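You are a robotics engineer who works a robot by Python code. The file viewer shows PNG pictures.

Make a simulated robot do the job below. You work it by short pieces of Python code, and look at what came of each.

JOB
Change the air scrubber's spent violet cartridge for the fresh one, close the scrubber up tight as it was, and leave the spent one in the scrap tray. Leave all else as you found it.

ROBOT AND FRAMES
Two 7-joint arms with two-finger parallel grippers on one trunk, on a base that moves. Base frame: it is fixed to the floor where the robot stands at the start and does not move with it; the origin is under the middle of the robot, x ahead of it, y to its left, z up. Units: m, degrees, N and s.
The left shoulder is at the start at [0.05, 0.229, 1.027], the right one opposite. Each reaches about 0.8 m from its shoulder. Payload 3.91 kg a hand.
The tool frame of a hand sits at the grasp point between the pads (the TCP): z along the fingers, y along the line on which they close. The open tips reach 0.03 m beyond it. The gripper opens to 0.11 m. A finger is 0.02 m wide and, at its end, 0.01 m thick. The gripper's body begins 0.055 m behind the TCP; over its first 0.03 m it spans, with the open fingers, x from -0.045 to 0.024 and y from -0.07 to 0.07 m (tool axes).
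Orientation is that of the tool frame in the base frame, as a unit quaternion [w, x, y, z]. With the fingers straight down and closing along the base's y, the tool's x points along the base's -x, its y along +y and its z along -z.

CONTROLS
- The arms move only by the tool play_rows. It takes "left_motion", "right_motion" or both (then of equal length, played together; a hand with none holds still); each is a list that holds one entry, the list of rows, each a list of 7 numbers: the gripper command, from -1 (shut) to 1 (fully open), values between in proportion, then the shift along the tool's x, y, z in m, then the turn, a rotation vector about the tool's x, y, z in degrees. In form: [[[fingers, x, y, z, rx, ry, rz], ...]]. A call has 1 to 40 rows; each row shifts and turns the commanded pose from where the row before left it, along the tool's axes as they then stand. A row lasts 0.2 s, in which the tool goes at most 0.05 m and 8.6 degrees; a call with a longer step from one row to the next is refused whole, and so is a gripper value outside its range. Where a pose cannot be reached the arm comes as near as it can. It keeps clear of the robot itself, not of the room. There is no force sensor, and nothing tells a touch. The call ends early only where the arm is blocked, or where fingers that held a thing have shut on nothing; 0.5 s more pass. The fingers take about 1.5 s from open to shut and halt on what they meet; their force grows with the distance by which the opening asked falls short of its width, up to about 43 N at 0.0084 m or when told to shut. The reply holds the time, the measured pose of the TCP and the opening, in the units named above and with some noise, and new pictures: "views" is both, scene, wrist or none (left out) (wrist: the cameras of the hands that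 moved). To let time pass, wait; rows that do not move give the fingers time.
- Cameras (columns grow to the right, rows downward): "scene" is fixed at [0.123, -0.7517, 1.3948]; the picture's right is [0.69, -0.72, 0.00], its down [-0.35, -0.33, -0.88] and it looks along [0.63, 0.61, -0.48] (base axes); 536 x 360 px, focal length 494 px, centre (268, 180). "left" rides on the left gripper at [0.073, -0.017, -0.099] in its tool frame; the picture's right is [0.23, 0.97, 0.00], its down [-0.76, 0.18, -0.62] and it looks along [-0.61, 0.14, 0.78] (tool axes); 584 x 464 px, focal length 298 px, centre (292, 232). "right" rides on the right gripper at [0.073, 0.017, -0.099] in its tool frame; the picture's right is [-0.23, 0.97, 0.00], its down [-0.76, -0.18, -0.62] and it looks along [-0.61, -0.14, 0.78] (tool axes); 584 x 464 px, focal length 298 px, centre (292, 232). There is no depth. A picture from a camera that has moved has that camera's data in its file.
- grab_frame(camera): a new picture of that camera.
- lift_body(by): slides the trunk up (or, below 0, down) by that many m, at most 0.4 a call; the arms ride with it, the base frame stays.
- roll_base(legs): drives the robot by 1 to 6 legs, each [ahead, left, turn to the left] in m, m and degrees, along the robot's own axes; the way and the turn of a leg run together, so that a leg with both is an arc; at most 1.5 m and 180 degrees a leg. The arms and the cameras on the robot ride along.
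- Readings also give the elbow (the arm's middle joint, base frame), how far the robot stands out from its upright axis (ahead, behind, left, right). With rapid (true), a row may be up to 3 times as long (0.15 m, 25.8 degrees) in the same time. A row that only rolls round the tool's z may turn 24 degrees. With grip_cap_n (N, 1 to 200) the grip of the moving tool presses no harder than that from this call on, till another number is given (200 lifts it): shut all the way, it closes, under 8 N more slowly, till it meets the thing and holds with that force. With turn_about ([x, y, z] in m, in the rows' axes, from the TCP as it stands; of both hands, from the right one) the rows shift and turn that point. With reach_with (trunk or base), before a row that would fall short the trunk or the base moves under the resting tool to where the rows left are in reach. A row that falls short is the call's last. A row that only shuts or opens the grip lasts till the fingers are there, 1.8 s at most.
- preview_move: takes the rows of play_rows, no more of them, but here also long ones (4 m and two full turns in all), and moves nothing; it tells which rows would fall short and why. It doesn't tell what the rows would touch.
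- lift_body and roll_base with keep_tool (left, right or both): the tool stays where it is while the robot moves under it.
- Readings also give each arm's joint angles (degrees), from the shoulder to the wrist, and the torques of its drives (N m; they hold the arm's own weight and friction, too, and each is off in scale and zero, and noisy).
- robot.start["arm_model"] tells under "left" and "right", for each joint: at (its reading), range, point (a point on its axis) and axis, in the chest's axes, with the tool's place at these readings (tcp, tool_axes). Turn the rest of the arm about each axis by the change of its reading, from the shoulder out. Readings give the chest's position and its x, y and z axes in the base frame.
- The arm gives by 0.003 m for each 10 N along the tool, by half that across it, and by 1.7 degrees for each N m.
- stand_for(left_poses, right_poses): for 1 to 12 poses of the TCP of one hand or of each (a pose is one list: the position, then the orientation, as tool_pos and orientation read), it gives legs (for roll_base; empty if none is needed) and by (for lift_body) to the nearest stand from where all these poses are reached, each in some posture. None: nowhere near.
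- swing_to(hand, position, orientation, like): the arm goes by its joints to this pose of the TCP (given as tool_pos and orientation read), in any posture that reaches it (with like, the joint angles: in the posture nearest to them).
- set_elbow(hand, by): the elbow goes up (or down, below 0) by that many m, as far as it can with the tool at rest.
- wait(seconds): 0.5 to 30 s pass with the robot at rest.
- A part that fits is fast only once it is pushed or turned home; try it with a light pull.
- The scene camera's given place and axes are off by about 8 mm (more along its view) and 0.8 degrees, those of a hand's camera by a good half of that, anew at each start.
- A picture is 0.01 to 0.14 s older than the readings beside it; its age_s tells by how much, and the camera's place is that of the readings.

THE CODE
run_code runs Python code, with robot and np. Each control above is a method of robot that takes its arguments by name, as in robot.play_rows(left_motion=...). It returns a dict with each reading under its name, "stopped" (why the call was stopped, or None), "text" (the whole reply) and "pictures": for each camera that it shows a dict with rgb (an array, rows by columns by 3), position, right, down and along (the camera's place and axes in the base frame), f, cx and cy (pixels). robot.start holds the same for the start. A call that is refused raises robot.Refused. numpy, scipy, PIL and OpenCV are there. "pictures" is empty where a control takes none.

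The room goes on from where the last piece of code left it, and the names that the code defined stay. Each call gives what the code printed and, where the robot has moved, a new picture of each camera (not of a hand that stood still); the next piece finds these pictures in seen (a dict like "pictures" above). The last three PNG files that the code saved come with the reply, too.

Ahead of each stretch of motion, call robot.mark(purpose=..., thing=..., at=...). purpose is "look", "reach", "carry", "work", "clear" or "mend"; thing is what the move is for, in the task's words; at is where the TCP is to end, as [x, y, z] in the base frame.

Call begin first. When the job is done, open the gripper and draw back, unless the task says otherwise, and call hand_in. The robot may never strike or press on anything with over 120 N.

Request:
begin()

```text
The code runs in /workdir/runs/start0.
t: 0.0
left_tool_pos: [0.4173, -0.0, 1.0991]
left_orientation: [0.0, -0.001, 1.0, 0.0]
left_finger_gap: 0.11
left_joint angles: [117.3, 9.5, -78.0, 76.1, -66.1, 111.1, -106.0]
left_joint torques: [12.96, 2.03, 5.83, -1.74, 0.02, -0.13, 0.14]
left_elbow: [0.3238, 0.2618, 1.1732]
right_tool_pos: [0.3409, -0.3494, 1.0447]
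right_orientation: [0.0, 0.0, 1.0, 0.0]
right_finger_gap: 0.1099
right_joint angles: [132.6, 73.0, -98.3, 111.5, -65.2, 115.2, -136.9]
right_joint torques: [7.02, -6.57, 5.59, -1.72, 0.04, -0.05, 0.03]
right_elbow: [0.1347, -0.5209, 1.0997]
trunk travel left (down, up): [-0.247, 0.256]
robot x, y, heading: [0.0, 0.0024, -0.2]
stands out: [0.462, 0.295, 0.326, 0.583]
chest position: [0.0002, 0.0007, 1.0271]
chest axes: [[1.0, 0.0, 0.0], [0.0, 1.0, 0.0], [0.0, 0.0, 1.0]]
at 0 s; pictures: scene, right, left
```

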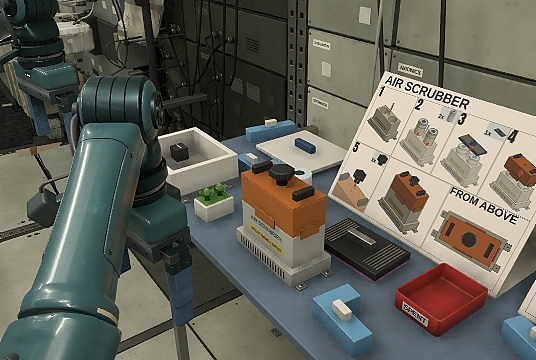

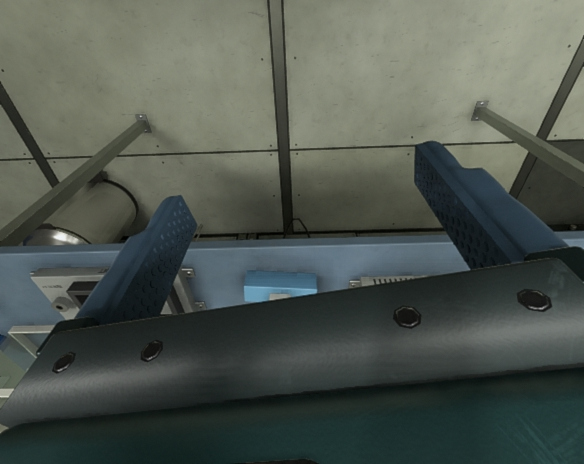

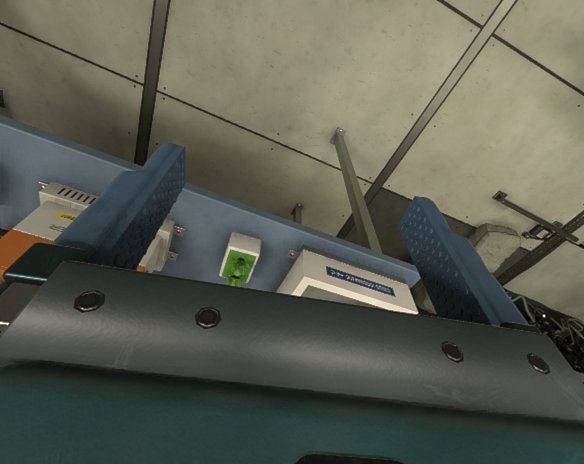

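```python
from PIL import Image
import cv2
print(robot.start.keys())
print(robot.start['arm_model'])
P=robot.start['pictures']
for k,v in P.items():
    print(k,{a:b for a,b in v.items() if a!='rgb'})
def crop(img,box,s,name):
    im=Image.fromarray(img).crop(box)
    im=im.resize((int(im.width*s),int(im.height*s)),Image.LANCZOS); im.save(name)
fr=[robot.grab_frame(camera='scene') for i in range(8)]
print(fr[0].keys())
sc=np.mean([f['pictures']['scene']['rgb'].astype(float) for f in fr],0).astype(np.uint8)
crop(sc,(0,0,536,360),2.5,'a.png')
crop(sc,(325,60,536,300),5,'b.png')
crop(sc,(220,140,420,310),6,'c.png')
```

```text
dict_keys(['stopped', 'text', 't', 'left_tool_pos', 'left_orientation', 'left_finger_gap', 'left_joint angles', 'left_joint torques', 'left_elbow', 'right_tool_pos', 'right_orientation', 'right_finger_gap', 'right_joint angles', 'right_joint torques', 'right_elbow', 'trunk travel left (down, up)', 'robot x, y, heading', 'stands out', 'chest position', 'chest axes', 'pictures', 'arm_model'])
{'left': {'at': [117.34, 9.52, -77.97, 76.08, -66.15, 111.14, -106.0], 'range': [[-66.0, 170.0], [-23.0, 147.0], [-147.0, 147.0], [2.0, 144.0], [-164.0, 164.0], [-115.0, 115.0], [-172.0, 172.0]], 'point': [[0.05, 0.1646, 0.0], [0.05, 0.229, 0.0], [0.1315, 0.2444, 0.0421], [0.3225, 0.261, 0.1456], [0.364, 0.1828, 0.1878], [0.4165, -0.0001, 0.2614], [0.4166, -0.0001, 0.2064]], 'axis': [[0.0, -1.0, 0.0], [-0.4592, 0.0, 0.8883], [-0.8761, -0.1654, -0.4529], [0.4798, -0.2056, -0.853], [-0.2574, 0.8964, -0.3608], [0.9612, 0.276, 0.0], [-0.0001, 0.0001, 1.0]], 'slides': [False, False, False, False, False, False, False], 'tcp': [0.4166, -0.0001, 0.0714], 'tool_axes': [[-1.0, -0.0003, -0.0001], [-0.0003, 1.0, -0.0001], [0.0001, -0.0001, -1.0]]}, 'right': {'at': [132.56, 73.04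, -98.25, 111.49, -65.23, 115.16, -136.85], 'range': [[-66.0, 170.0], [-23.0, 147.0], [-147.0, 147.0], [2.0, 144.0], [-164.0, 164.0], [-115.0, 115.0], [-172.0, 172.0]], 'point': [[0.05, -0.1646, 0.0], [0.05, -0.229, 0.0], [0.07, -0.318, 0.0183], [0.1325, -0.5197, 0.0719], [0.2057, -0.476, 0.1203], [0.3404, -0.3497, 0.207], [0.3404, -0.3498, 0.152]], 'axis': [[0.0, -1.0, 0.0], [0.6764, 0.0, -0.7366], [0.2148, -0.9565, 0.1973], [-0.5682, 0.0419, 0.8218], [0.6604, 0.6189, 0.4251], [-0.6838, 0.7297, -0.0001], [0.0, -0.0001, -1.0]], 'slides': [False, False, False, False, False, False, False], 'tcp': [0.3404, -0.3498, 0.017], 'tool_axes': [[-1.0, 0.0001, 0.0], [0.0001, 1.0, -0.0001], [0.0, -0.0001, -1.0]]}}
scene {'position': array([ 0.123 , -0.7517,  1.3948]), 'right': array([ 0.6936, -0.7204,  0.    ]), 'down': array([-0.3464, -0.3335, -0.8768]), 'along': array([ 0.6316,  0.6081, -0.4809]), 'f': 494.5, 'cx': 268.0, 'cy': 180.0, 'age_s': 0.063}
right {'position': array([ 0.2662, -0.3328,  1.1428]), 'right': array([2.269e-01, 9.739e-01, 4.000e-04]), 'down': array([ 0.7614, -0.1777,  0.6235]), 'along': array([ 0.6073, -0.1411, -0.7818]), 'f': 297.9, 'cx': 292.0, 'cy': 232.0, 'age_s': 0.046}
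left {'position': array([ 0.3434, -0.0183,  1.1979]), 'right': array([-2.259e-01,  9.742e-01, -2.000e-04]), 'down': array([0.7612, 0.1767, 0.6239]), 'along': array([ 0.6078,  0.1408, -0.7814]), 'f': 297.9, 'cx': 292.0, 'cy': 232.0, 'age_s': 0.031}
dict_keys(['stopped', 'text', 'taken', 'pictures'])
at 0 s; pictures: a.png, b.png, c.png
```

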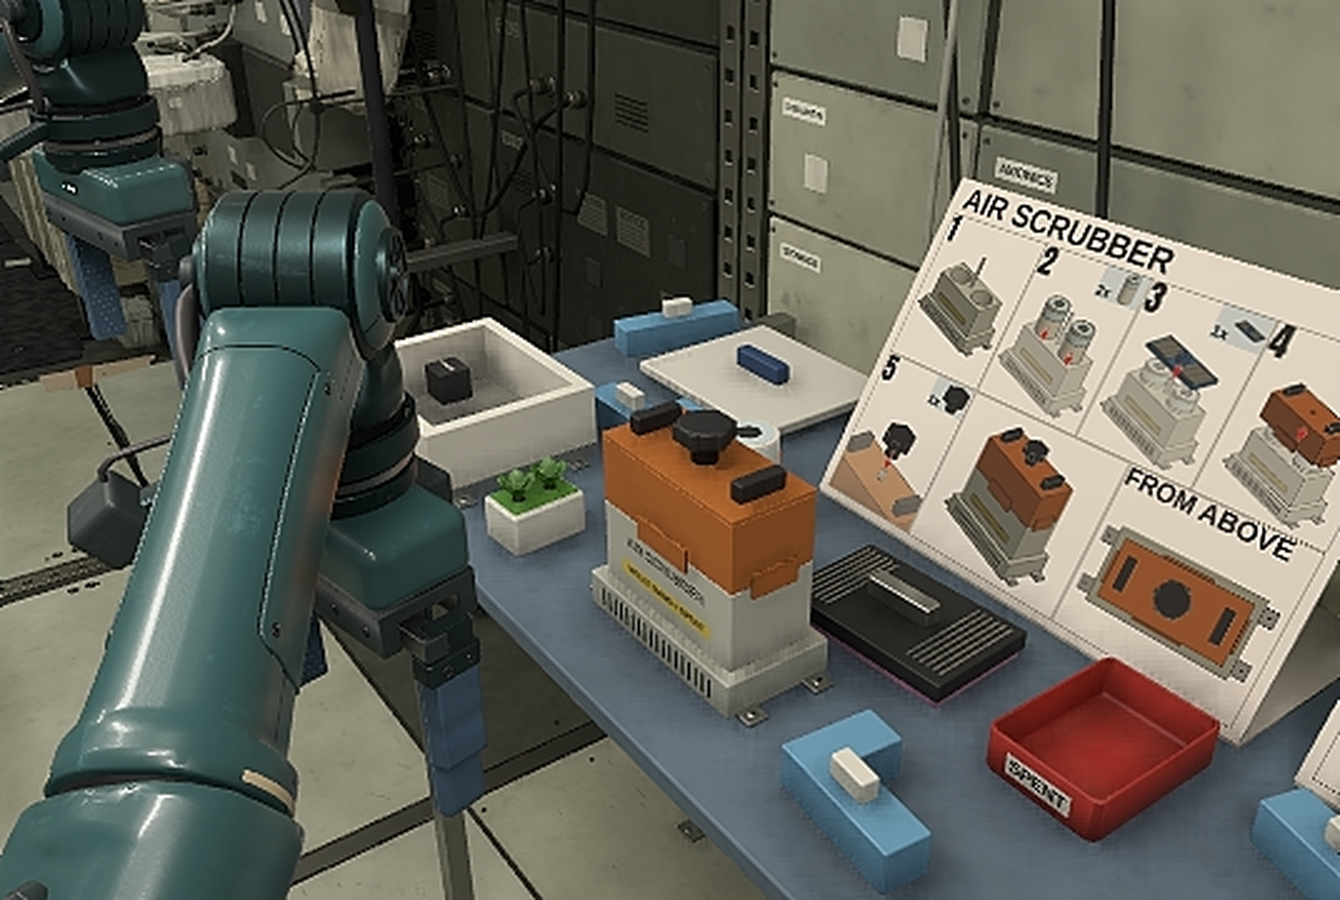

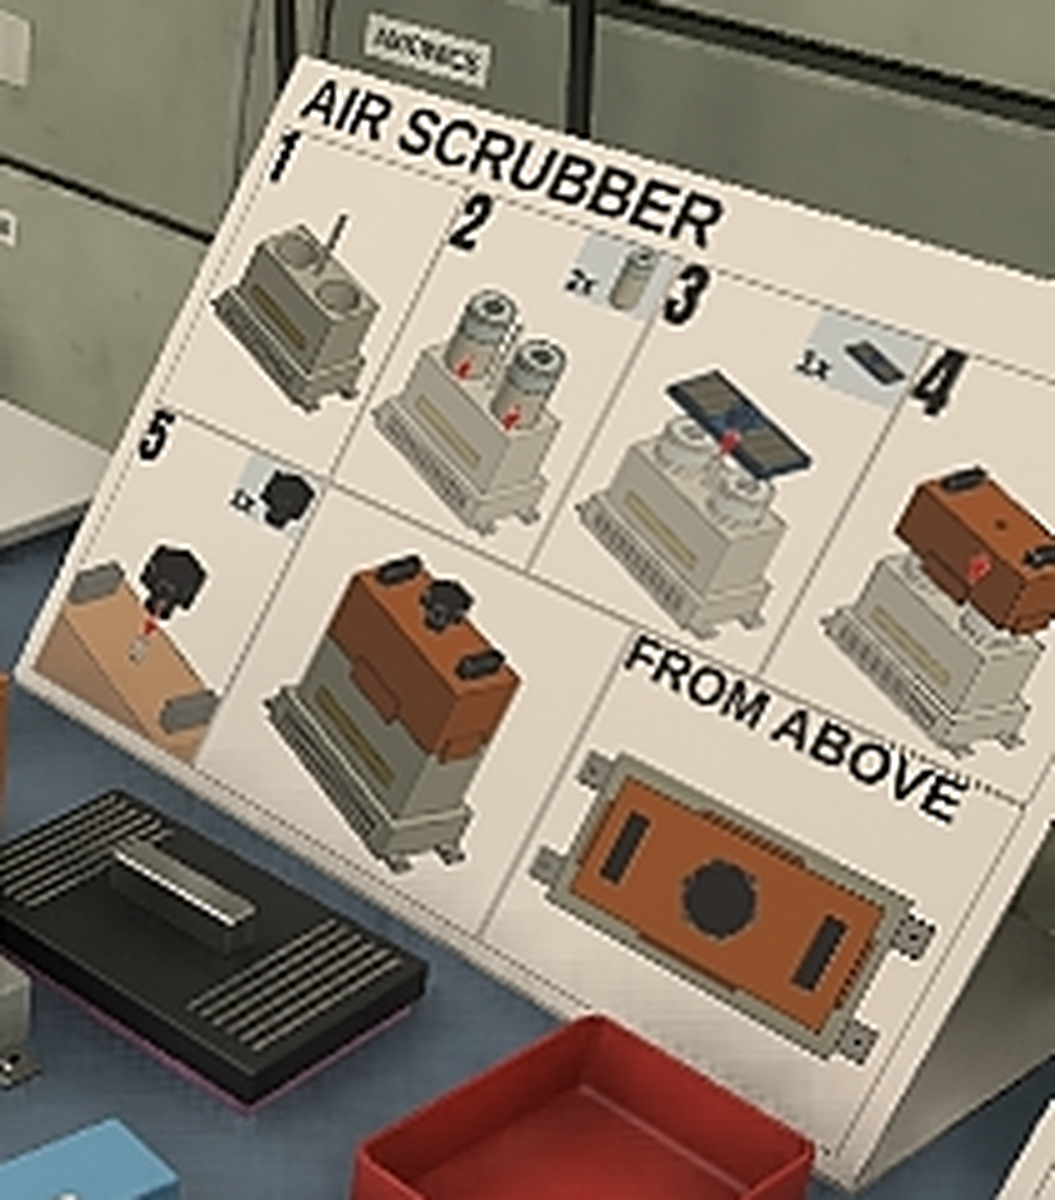

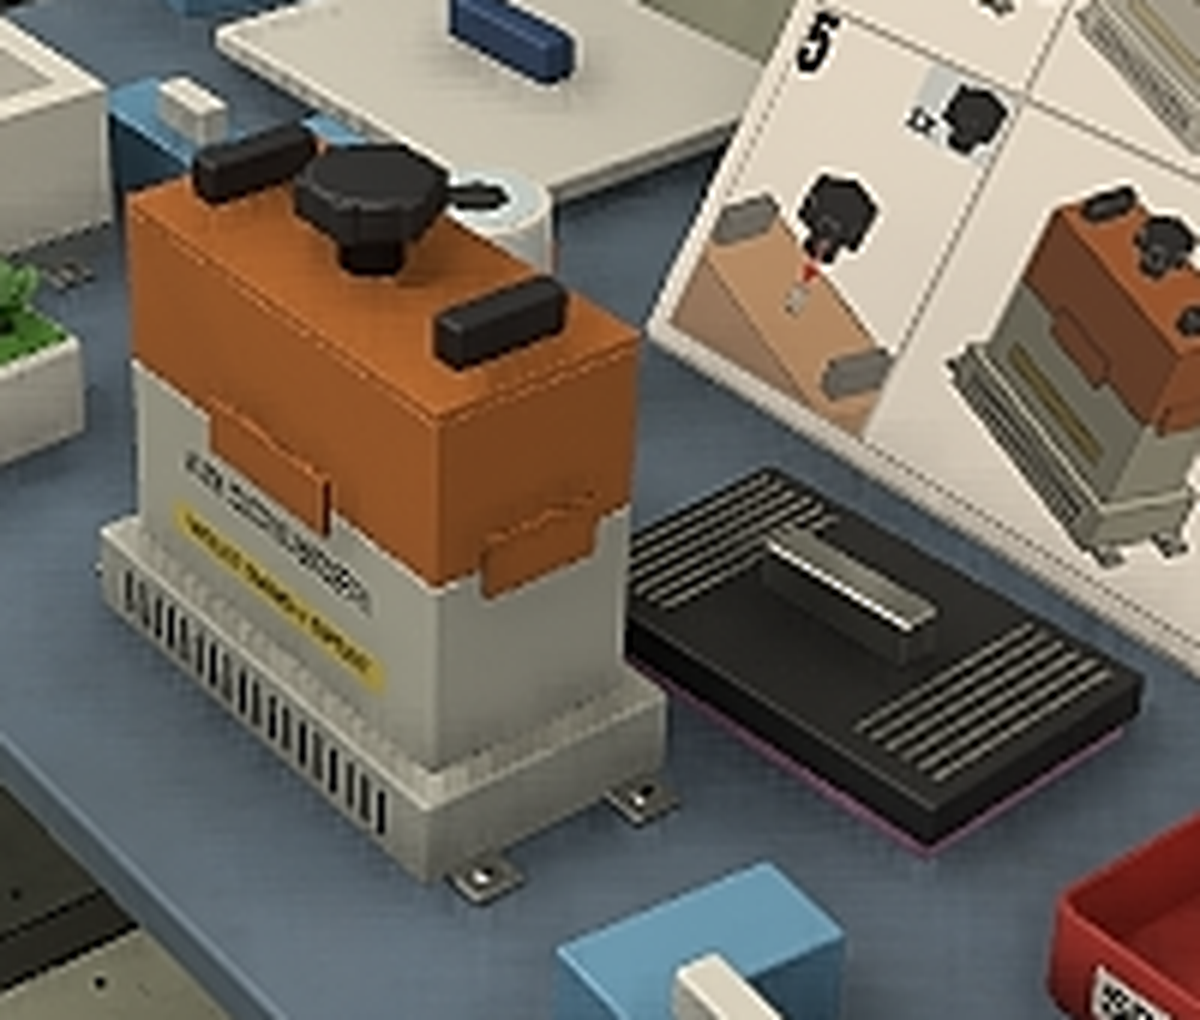

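```python
def grab(cam,n=6):
    fr=[robot.grab_frame(camera=cam)['pictures'][cam] for i in range(n)]
    p=dict(fr[-1]); p['rgb']=np.mean([f['rgb'].astype(float) for f in fr],0).round().astype(np.uint8)
    for k in ['position','right','down','along']:
        p[k]=np.mean([np.array(f[k]) for f in fr],0)
    return p
S0=grab('scene',10);L0=grab('left');R0=grab('right')
def gcrop(p,box,s,name,step=10,rot=False):
    from PIL import ImageDraw
    img=p['rgb'] if isinstance(p,dict) else p
    im=Image.fromarray(img).crop(box)
    im=im.resize((int(im.width*s),int(im.height*s)),Image.BICUBIC)
    d=ImageDraw.Draw(im)
    for x in range((box[0]//step+1)*step,box[2],step):
        X=(x-box[0])*s
        d.line([(X,0),(X,8)],fill=(255,255,0)); d.text((X+2,8),str(x),fill=(255,255,0))
        for y in range((box[1]//step+1)*step,box[3],step):
            Y=(y-box[1])*s
            d.point([(X,Y),(X+1,Y),(X,Y+1),(X-1,Y),(X,Y-1)],fill=(0,255,255))
    for y in range((box[1]//step+1)*step,box[3],step):
        Y=(y-box[1])*s
        d.line([(0,Y),(8,Y)],fill=(255,255,0)); d.text((10,Y-5),str(y),fill=(255,255,0))
    im.save(name)
gcrop(L0,(0,110,300,330),4.5,'a.png',20)
gcrop(R0,(0,220,460,400),3,'b.png',20)
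gcrop(S0,(160,110,350,300),6,'c.png',10)
```

```text
at 0 s; pictures: a.png, b.png, c.png
```

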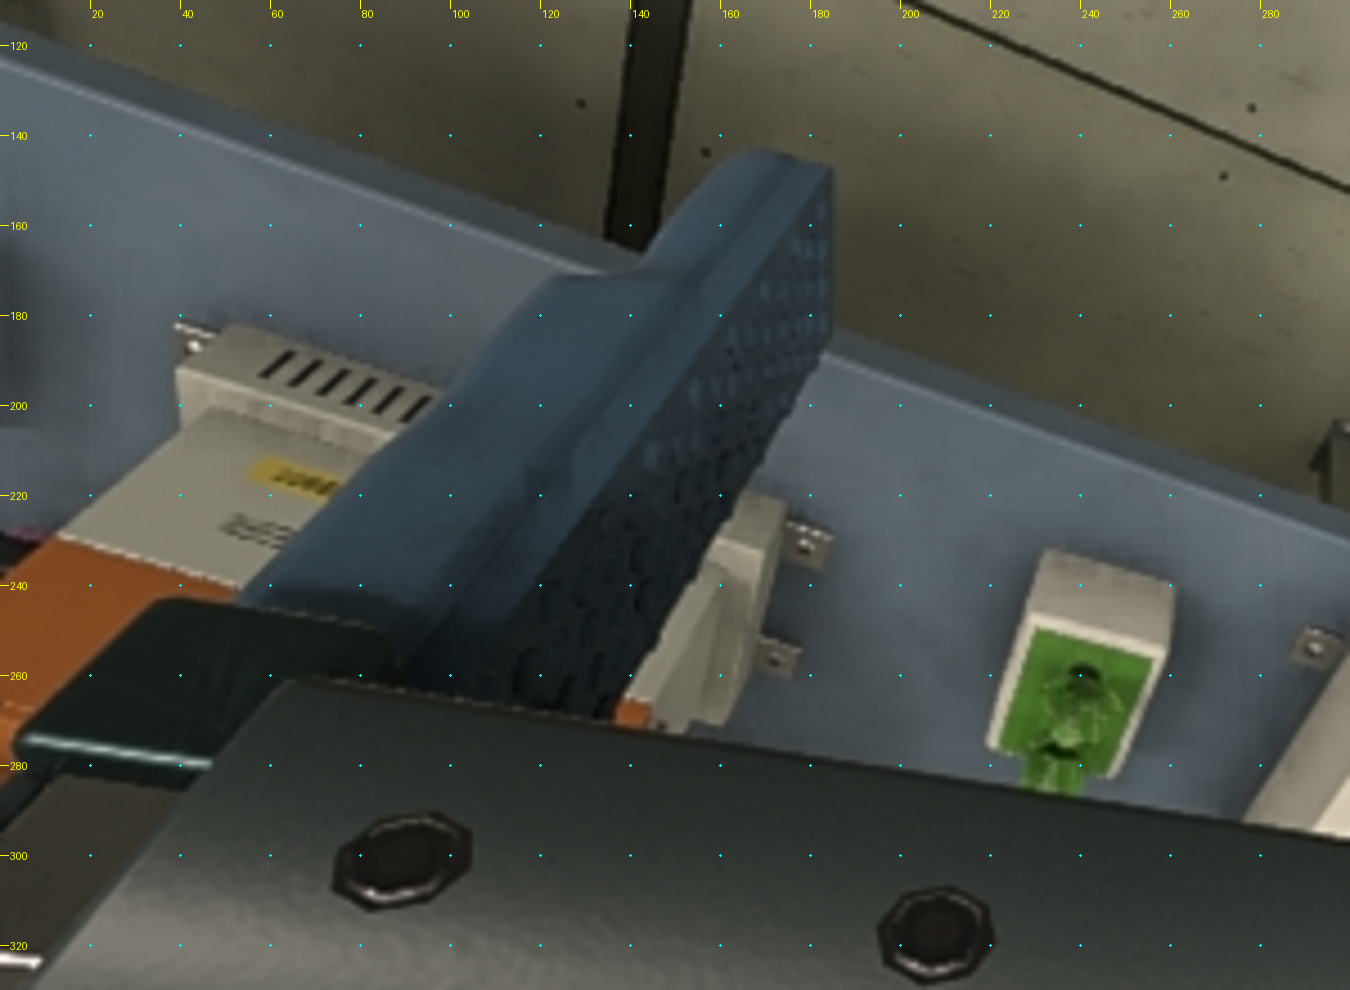

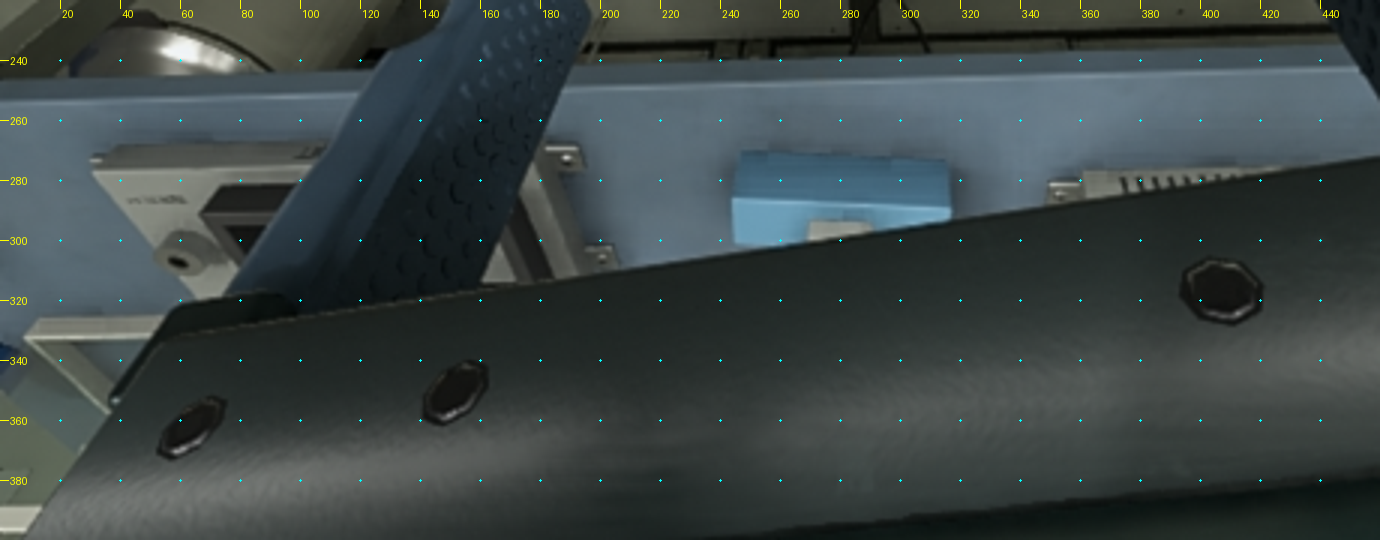

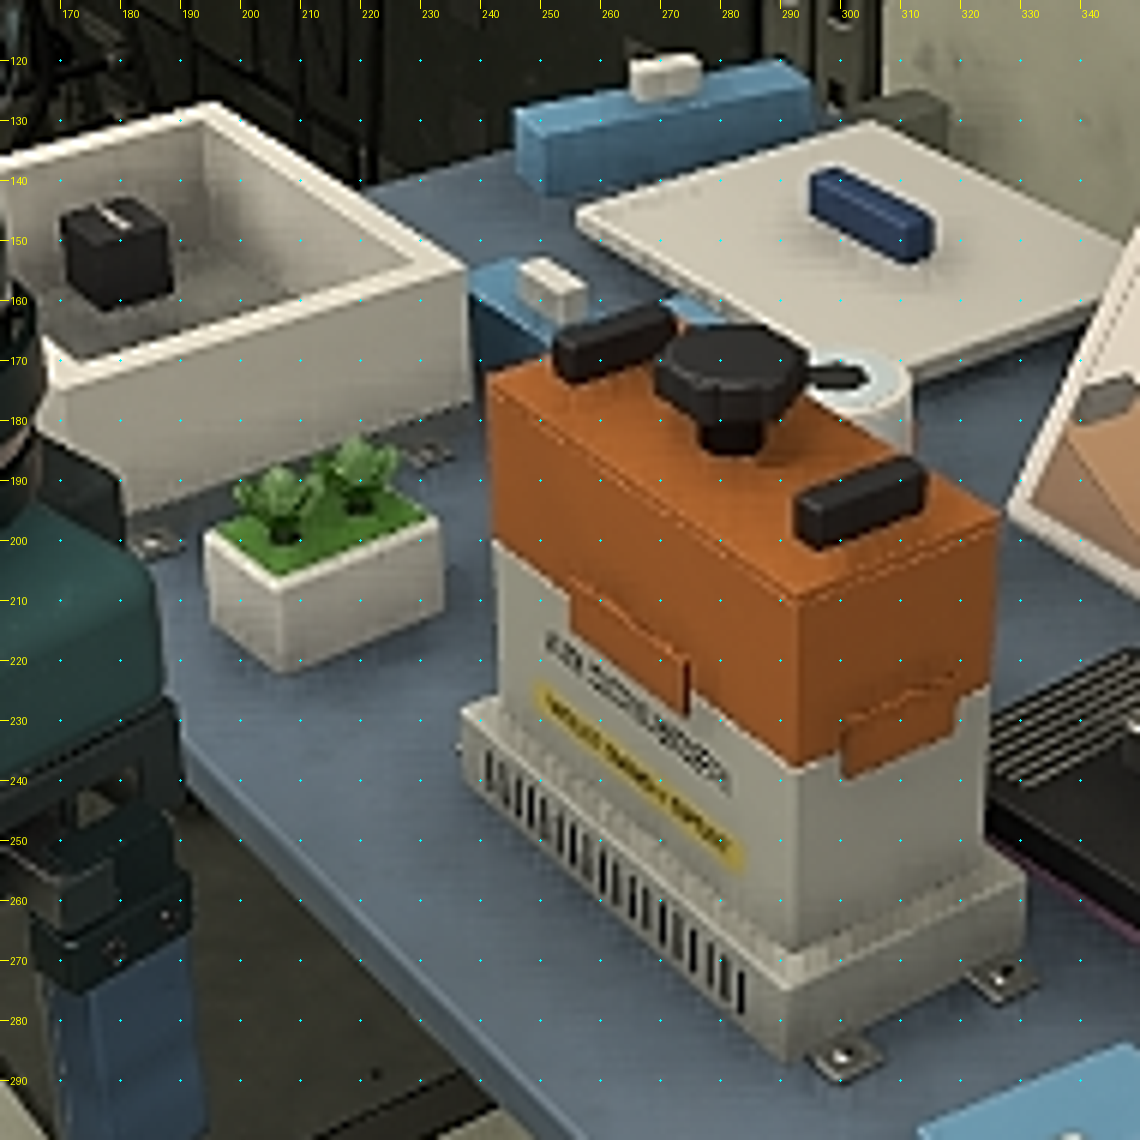

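```python
np.set_printoptions(precision=4,suppress=True,linewidth=150)
def ray(p,u,v):
    d=np.array(p['along'])+np.array(p['right'])*(u-p['cx'])/p['f']+np.array(p['down'])*(v-p['cy'])/p['f']
    return np.array(p['position']),d/np.linalg.norm(d)
def tri(*obs):
    A=np.zeros((3,3));b=np.zeros(3);rs=[]
    for p,u,v in obs:
        o,d=ray(p,u,v);M=np.eye(3)-np.outer(d,d);A+=M;b+=M@o;rs.append((o,M))
    x=np.linalg.solve(A,b)
    return x,[round(float(np.linalg.norm(M@(x-o))),4) for o,M in rs]
def onz(p,u,v,z):
    o,d=ray(p,u,v);return o+d*(z-o[2])/d[2]
def proj(p,x):
    d=np.array(x)-np.array(p['position']);z=d@np.array(p['along'])
    return np.stack([p['cx']+p['f']*(d@np.array(p['right']))/z,p['cy']+p['f']*(d@np.array(p['down']))/z],-1)
print('bolt',tri((S0,300.3,286.3),(L0,43,186.5),(R0,354,284)))
print('bolt LR',tri((L0,43,186.5),(R0,354,284)))
print('plinth top corner',tri((S0,291.5,274.5),(L0,39,192)))
print('cover low corner',tri((S0,292.5,238),(L0,13,229)))
print('planter low',tri((S0,207,222.5),(L0,232.5,232)))
print('planter top',tri((S0,206,208),(L0,228,246)))
print('box bolt',tri((S0,185,200.5),(L0,292,254)))
gcrop(S0,(300,200,536,360),5.5,'a.png',10)
```

```text
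bolt (array([ 0.6447, -0.3233,  0.8151]), [0.004, 0.0039, 0.0062])
bolt LR (array([ 0.635 , -0.3179,  0.8252]), [0.002, 0.002])
plinth top corner (array([ 0.635 , -0.3144,  0.8382]), [0.0012, 0.0012])
cover low corner (array([ 0.6455, -0.3056,  0.9059]), [0.0008, 0.0008])
planter low (array([ 0.6693, -0.0451,  0.807 ]), [0.0006, 0.0006])
planter top (array([ 0.6681, -0.0465,  0.8445]), [0.0004, 0.0004])
box bolt (array([0.695 , 0.0635, 0.8062]), [0.0015, 0.0015])
at 0 s; pictures: a.png
```

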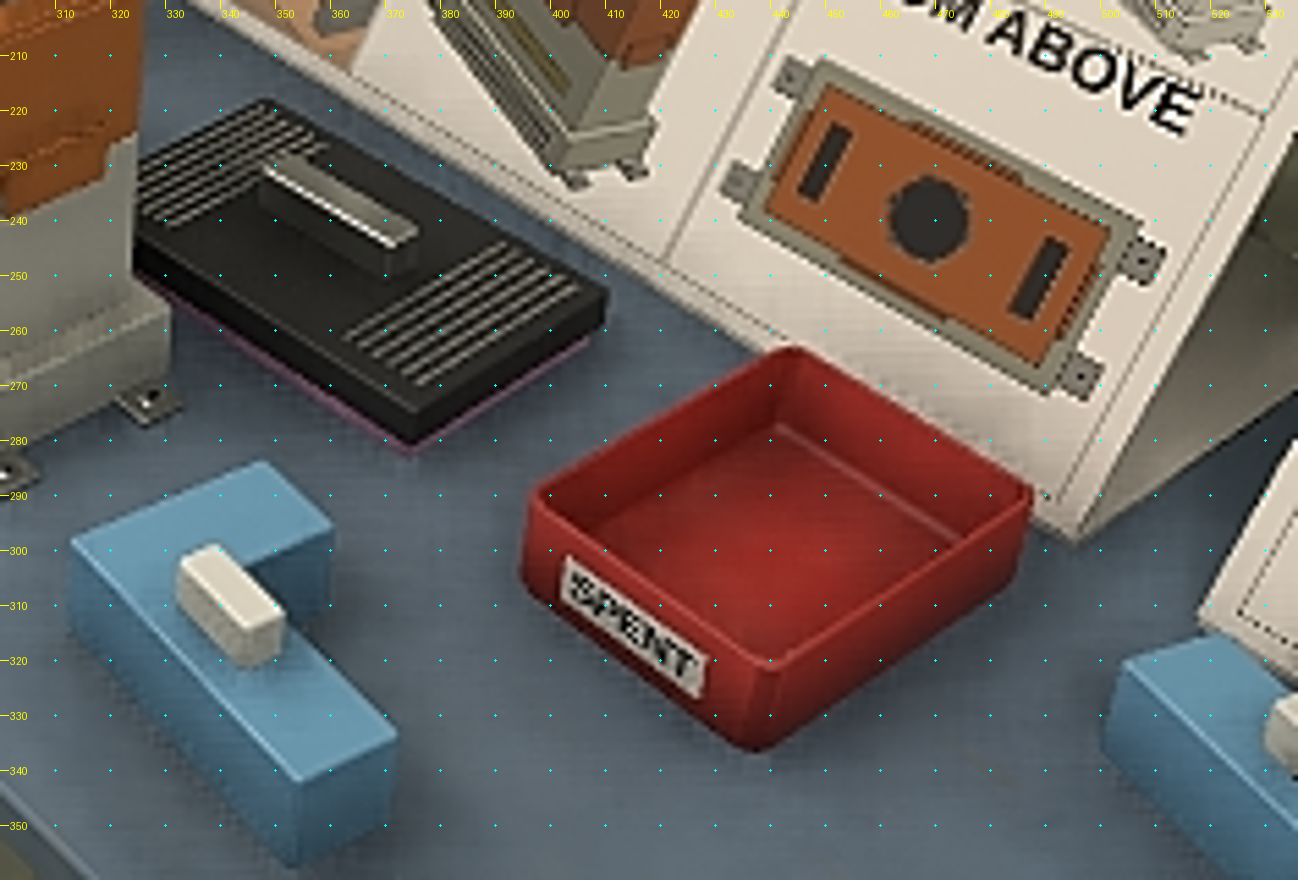

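```python
ZT=0.81
for n,(u,v) in dict(plinth_fr=(291.5,287),plinth_fl=(237,241),plinth_br=(330.5,267.5),edge1=(190,233),edge2=(255,297),
   blk_fr=(375,282),blk_br=(409,260),tray_fr=(437,337),tray_fl=(394.5,306),tray_br=(485,305),L1=(353,357),L2=(313,314),L3=(371,348),card_r=(495,299),card_l=(328,198),
   planter_br=(233.5,211.5),box_r=(238,177),L2a=(500.5,335)).items():
    print(n,onz(S0,u,v,ZT))
# cover top
c=np.array([0.6455,-0.3056])
for z in [0.95,0.955,0.96,0.965,0.97]:
    print(z,[onz(S0,u,v,z)[:2] for u,v in [(292.5,209),(241,173),(326.5,195.5)]])
for z in [0.98,0.99,1.0,1.01]: print(z,onz(S0,282,169,z))
for z in [0.88,0.9,0.92]: print('cart',z,onz(S0,299,173,z))
def ortho(p,z,xr,yr,res,name,step=0.05):
    from PIL import ImageDraw
    xs=np.arange(xr[1],xr[0],-res);ys=np.arange(yr[1],yr[0],-res)
    X,Y=np.meshgrid(xs,ys,indexing='ij');pts=np.stack([X,Y,np.full_like(X,z)],-1)
    uv=proj(p,pts).astype(np.float32)-0.5
    im=Image.fromarray(cv2.remap(p['rgb'],uv[...,0],uv[...,1],cv2.INTER_CUBIC));d=ImageDraw.Draw(im)
    for x in np.arange(np.ceil(xr[0]/step)*step,xr[1],step):
        r=(xr[1]-x)/res;d.text((0,r-5),'%.3f'%x,fill=(255,255,0))
        for y in np.arange(np.ceil(yr[0]/step)*step,yr[1],step):
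            c=(yr[1]-y)/res;d.line([(c-2,r),(c+2,r)],fill=(0,255,255));d.line([(c,r-2),(c,r+2)],fill=(0,255,255))
    for y in np.arange(np.ceil(yr[0]/step)*step,yr[1],step):
        d.text(((yr[1]-y)/res-14,0),'%.3f'%y,fill=(255,255,0))
    if name: im.save(name)
    return im
ortho(S0,ZT,(0.5,1.25),(-0.75,0.45),0.001,'a.png')
```

```text
plinth_fr [ 0.6372 -0.3142  0.81  ]
plinth_fl [ 0.6644 -0.144   0.81  ]
plinth_br [ 0.728  -0.3306  0.81  ]
edge1 [ 0.6164 -0.0539  0.81  ]
edge2 [ 0.5745 -0.286   0.81  ]
blk_fr [ 0.7506 -0.4129  0.81  ]
blk_br [ 0.8492 -0.4242  0.81  ]
tray_fr [ 0.7073 -0.5545  0.81  ]
tray_fl [ 0.7215 -0.4704  0.81  ]
tray_br [ 0.8292 -0.5788  0.81  ]
L1 [ 0.5842 -0.4832  0.81  ]
L2 [ 0.612  -0.3837  0.81  ]
L3 [ 0.6174 -0.4928  0.81  ]
card_r [ 0.8555 -0.5851  0.81  ]
card_l [ 0.9248 -0.1718  0.81  ]
planter_br [ 0.7344 -0.0576  0.81  ]
box_r [0.8505 0.0523 0.81  ]
L2a [ 0.7801 -0.6241  0.81  ]
0.95 [array([ 0.6625, -0.2897]), array([ 0.6914, -0.1325]), array([ 0.7379, -0.3034])]
0.955 [array([ 0.6564, -0.2949]), array([ 0.685 , -0.1395]), array([ 0.731 , -0.3084])]
0.96 [array([ 0.6504, -0.3001]), array([ 0.6786, -0.1464]), array([ 0.7241, -0.3134])]
0.965 [array([ 0.6443, -0.3053]), array([ 0.6722, -0.1534]), array([ 0.7172, -0.3185])]
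0.97 [array([ 0.6382, -0.3105]), array([ 0.6658, -0.1604]), array([ 0.7102, -0.3235])]
0.98 [ 0.7154 -0.2167  0.98  ]
0.99 [ 0.7011 -0.2296  0.99  ]
1.0 [ 0.6868 -0.2425  1.    ]
1.01 [ 0.6726 -0.2554  1.01  ]
cart 0.88 [ 0.8702 -0.1279  0.88  ]
cart 0.9 [ 0.8412 -0.1522  0.9   ]
cart 0.92 [ 0.8121 -0.1764  0.92  ]
at 0 s; pictures: a.png
```

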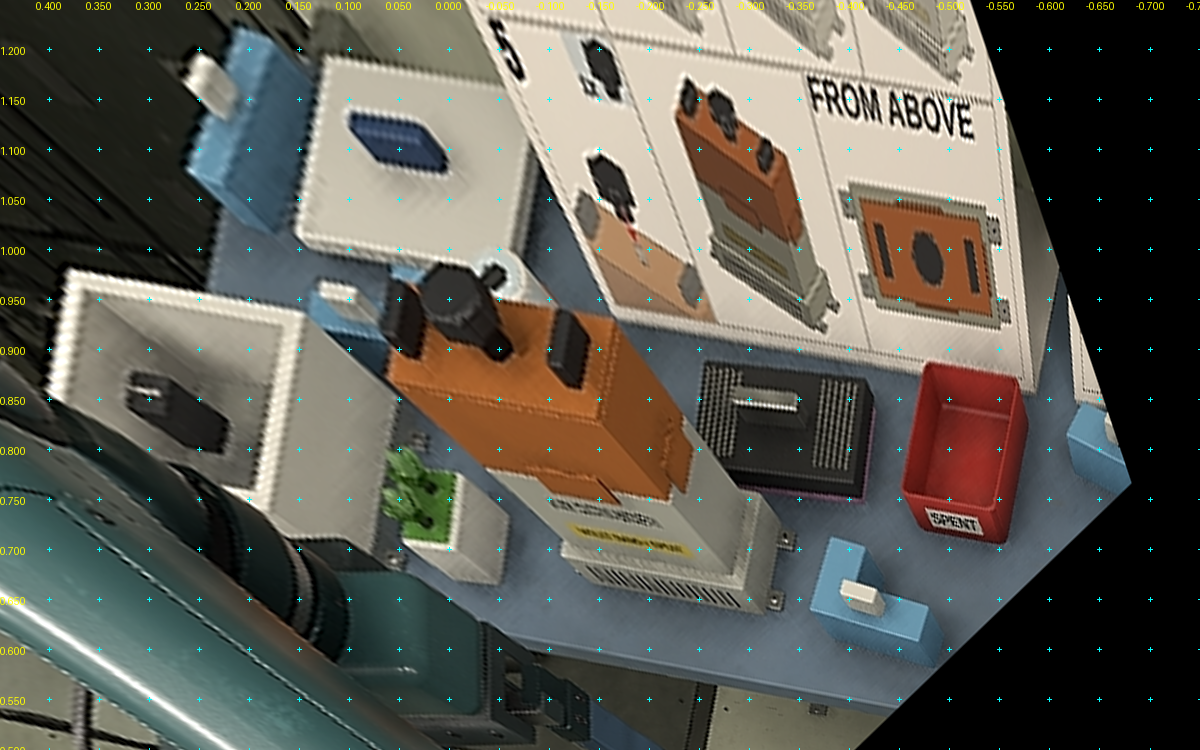

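```python
from scipy.spatial.transform import Rotation as Rot, Slerp
from scipy.optimize import least_squares
print('legs',onz(L0,338,135,0),onz(R0,143,122,0),onz(R0,481,109,0),onz(L0,298,207,0),onz(S0,276,332,0))
print('canister',onz(R0,100,178,0))
print('edge L',onz(L0,0,123.5,ZT),onz(L0,299,230,ZT),'edge R',onz(R0,0,253,ZT),onz(R0,450,243,ZT))
AM=robot.start['arm_model']
def fk(h,q,chest=np.zeros(3),Rc=np.eye(3)):
    m=AM[h];R=np.eye(3);t=np.zeros(3);pts=[]
    for i in range(7):
        p=np.array(m['point'][i]);a=np.array(m['axis'][i]);a=a/np.linalg.norm(a)
        pts.append(R@p+t)
        Ri=Rot.from_rotvec(a*np.radians(q[i]-m['at'][i])).as_matrix()
        t=R@(p-Ri@p)+t;R=R@Ri
    tcp=R@np.array(m['tcp'])+t;T=R@np.array(m['tool_axes']).T
    return chest+Rc@tcp,Rc@T,np.array([chest+Rc@p for p in pts])
def Rz(d): return Rot.from_euler('z',d,degrees=True).as_matrix()
DOWN=np.diag([-1.,1,-1])
def Rdown(yaw): return Rz(yaw)@DOWN
def quat(R):
    q=Rot.from_matrix(R).as_quat();return [float(q[3]),float(q[0]),float(q[1]),float(q[2])]
def unq(q): return Rot.from_quat([q[1],q[2],q[3],q[0]]).as_matrix()
def ik(h,p,R,q0,chest,Rc,w=1e-5):
    rg=np.array(AM[h]['range']);q0=np.clip(q0,rg[:,0]+.5,rg[:,1]-.5)
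    def f(q):
        a,b,_=fk(h,q,chest,Rc)
        return np.r_[a-p,0.3*Rot.from_matrix(b.T@R).as_rotvec(),w*(q-q0)[:6]]
    lo=rg[:,0].copy();hi=rg[:,1].copy();lo[6]=-400;hi[6]=400
    s=least_squares(f,q0,bounds=(lo,hi));return s.x,np.linalg.norm(s.fun[:6])
np.set_printoptions(precision=3)
for bx,by,hd,cz in [(0.30,-0.08,-10,1.22)]:
    ch=np.array([bx,by,cz]);Rc=Rz(hd)
    for h,n,p,yaw in [('right','knob',(0.695,-0.236,1.0),-10),('right','cover',(0.695,-0.236,0.95),80),('right','cover',(0.695,-0.236,0.95),-100),('right','hi',(0.695,-0.236,1.1),80),('right','fresh',(0.85,-0.14,0.89),80),('right','freshhi',(0.85,-0.14,1.05),80),('right','tray',(0.775,-0.52,0.89),80),
       ('left','knob',(0.695,-0.236,1.0),-10),('left','cover',(0.695,-0.236,0.95),-100),('left','cover',(0.695,-0.236,1.1),-100),('left','fresh',(0.85,-0.14,0.89),-100)]:
        q,e=ik(h,np.array(p),Rdown(yaw),np.array(AM[h]['at']),ch,Rc)
        print(h,n,yaw,q.round(0),round(e,4),fk(h,q,ch,Rc)[2][3])
rp=[list(p)+quat(Rdown(80)) for p in [(0.695,-0.236,0.95),(0.695,-0.236,1.1),(0.85,-0.14,0.89),(0.775,-0.52,0.89)]]
lp=[list(p)+quat(Rdown(-100)) for p in [(0.695,-0.236,0.95),(0.695,-0.236,1.1)]]
print(robot.stand_for(left_poses=lp,right_poses=rp))
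```

```text
legs [0.7389 0.266  0.    ] [ 0.5063 -0.968   0.    ] [0.7467 0.2723 0.    ] [1.1183 0.1909 0.    ] [ 1.1199  0.1664 -0.    ]
canister [ 0.6786 -1.2732  0.    ]
edge L [ 0.5557 -0.3562  0.81  ] [0.6384 0.0619 0.81  ] edge R [ 0.4639 -0.8324  0.81  ] [ 0.5978 -0.171   0.81  ]
right knob -10 [  97.   30. -104.  107.  -87.   78. -104.] 0.0 [ 0.559 -0.497  1.25 ]
right cover 80 [  92.   29. -107.  105.  -93.   74. -193.] 0.0 [ 0.563 -0.493  1.222]
right cover -100 [  92.   29. -107.  105.  -93.   74.  -13.] 0.0 [ 0.563 -0.493  1.222]
right hi 80 [ 108.   30.  -99.  106.  -75.   86. -196.] 0.0 [ 0.546 -0.497  1.304]
right fresh 80 [  82.   -8. -109.   41.  -82.   72. -221.] 0.0 [ 0.616 -0.306  1.169]
right freshhi 80 [  98.   -4. -103.   51.  -75.   85. -217.] 0.0 [ 0.617 -0.329  1.26 ]
right tray 80 [  86.   45. -111.   68.  -83.   67. -248.] 0.0 [ 0.5   -0.558  1.196]
left knob -10 [ 91.  -0. -97.  83. -88.  84. -97.] 0.0 [0.691 0.063 1.223]
left cover -100 [  86.   -1. -100.   81.  -92.   79. -187.] 0.0 [0.689 0.059 1.196]
left cover -100 [ 100.    0.  -89.   82.  -80.   92. -188.] 0.0 [0.686 0.064 1.276]
left fresh -100 [  80.    7. -101.   57.  -92.   74. -219.] 0.0 [0.692 0.103 1.162]
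{'stopped': None, 'text': 'legs: [[0.375, -0.15, 0.0]]\nby: 0.1', 'legs': [[0.375, -0.15, 0.0]], 'by': 0.1, 'pictures': {}}
at 0 s; pictures: scene
```

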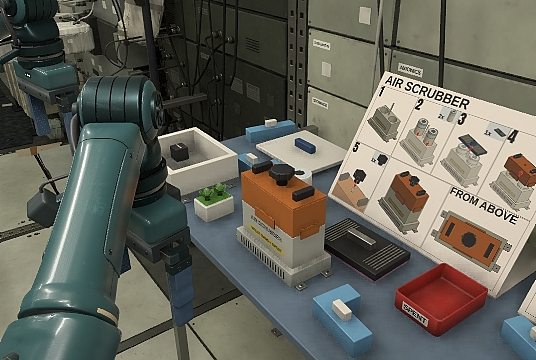

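```python
robot.mark(purpose='reach',thing='air scrubber',at=[0.74,-0.146,1.25])
r=robot.lift_body(by=0.15)
r=robot.roll_base(legs=[[0.33,-0.045,-10.4]])
print(r['text']);last=r
```

```text
t: 4.9
left_tool_pos: [0.7329, -0.1519, 1.2489]
left_orientation: [0.0, 0.094, 0.996, 0.0]
left_finger_gap: 0.11
left_joint angles: [117.4, 9.5, -78.0, 76.0, -66.1, 111.1, -106.0]
left_joint torques: [13.16, 2.23, 5.39, -1.93, 0.06, -0.01, 0.09]
left_elbow: [0.6887, 0.1194, 1.3225]
right_tool_pos: [0.5927, -0.4819, 1.1945]
right_orientation: [0.001, 0.093, 0.996, 0.0]
right_finger_gap: 0.1099
right_joint angles: [132.3, 73.0, -98.0, 111.5, -65.2, 115.2, -136.8]
right_joint torques: [7.15, -6.25, 5.56, -1.82, 0.04, -0.05, 0.04]
right_elbow: [0.3583, -0.6111, 1.2472]
trunk travel left (down, up): [-0.397, 0.106]
robot x, y, heading: [0.32, -0.0762, -10.4]
stands out: [0.462, 0.295, 0.326, 0.583]
chest position: [0.3231, -0.0755, 1.1777]
chest axes: [[0.9827, -0.1853, -0.0003], [0.1853, 0.9827, 0.0], [0.0003, -0.0001, 1.0]]
at 5 s; pictures: scene, right, left
```

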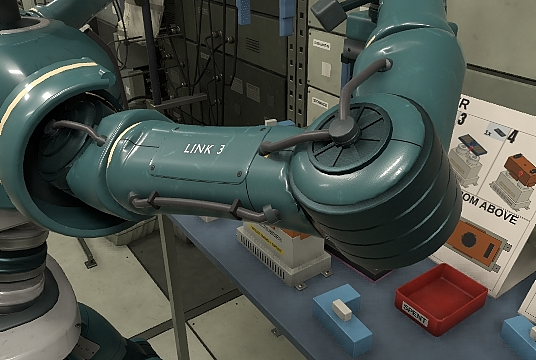

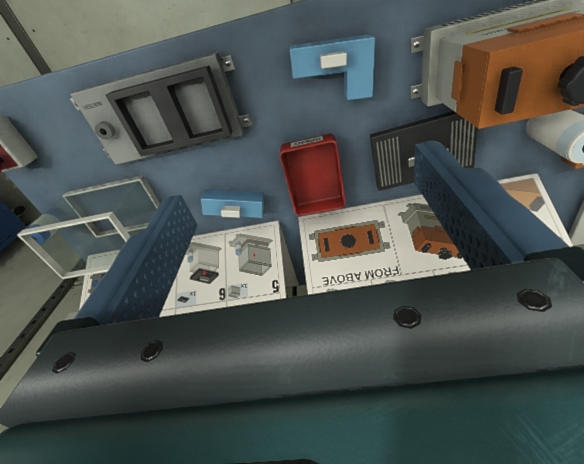

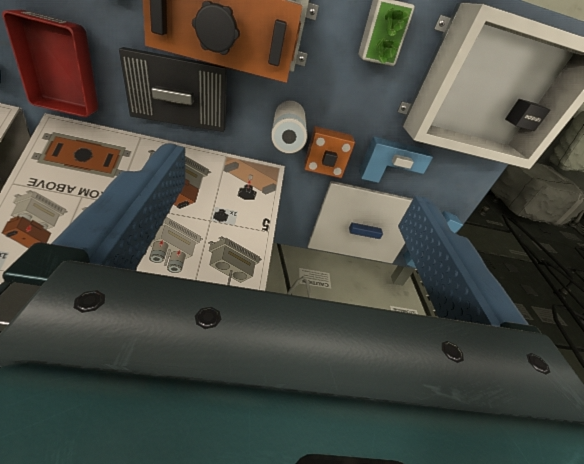

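```python
L1=grab('left',8);R1=grab('right',8)
gcrop(L1,(130,0,370,190),5.5,'a.png',10)
gcrop(R1,(400,0,584,180),7,'b.png',10)
a=ortho(L1,ZT,(0.48,1.0),(-0.7,0.2),0.0008,None);b=ortho(R1,ZT,(0.48,1.0),(-0.7,0.2),0.0008,None)
Image.fromarray(np.vstack([np.array(a),np.array(b)])).save('c.png')
```

```text
at 5 s; pictures: a.png, b.png, c.png
```

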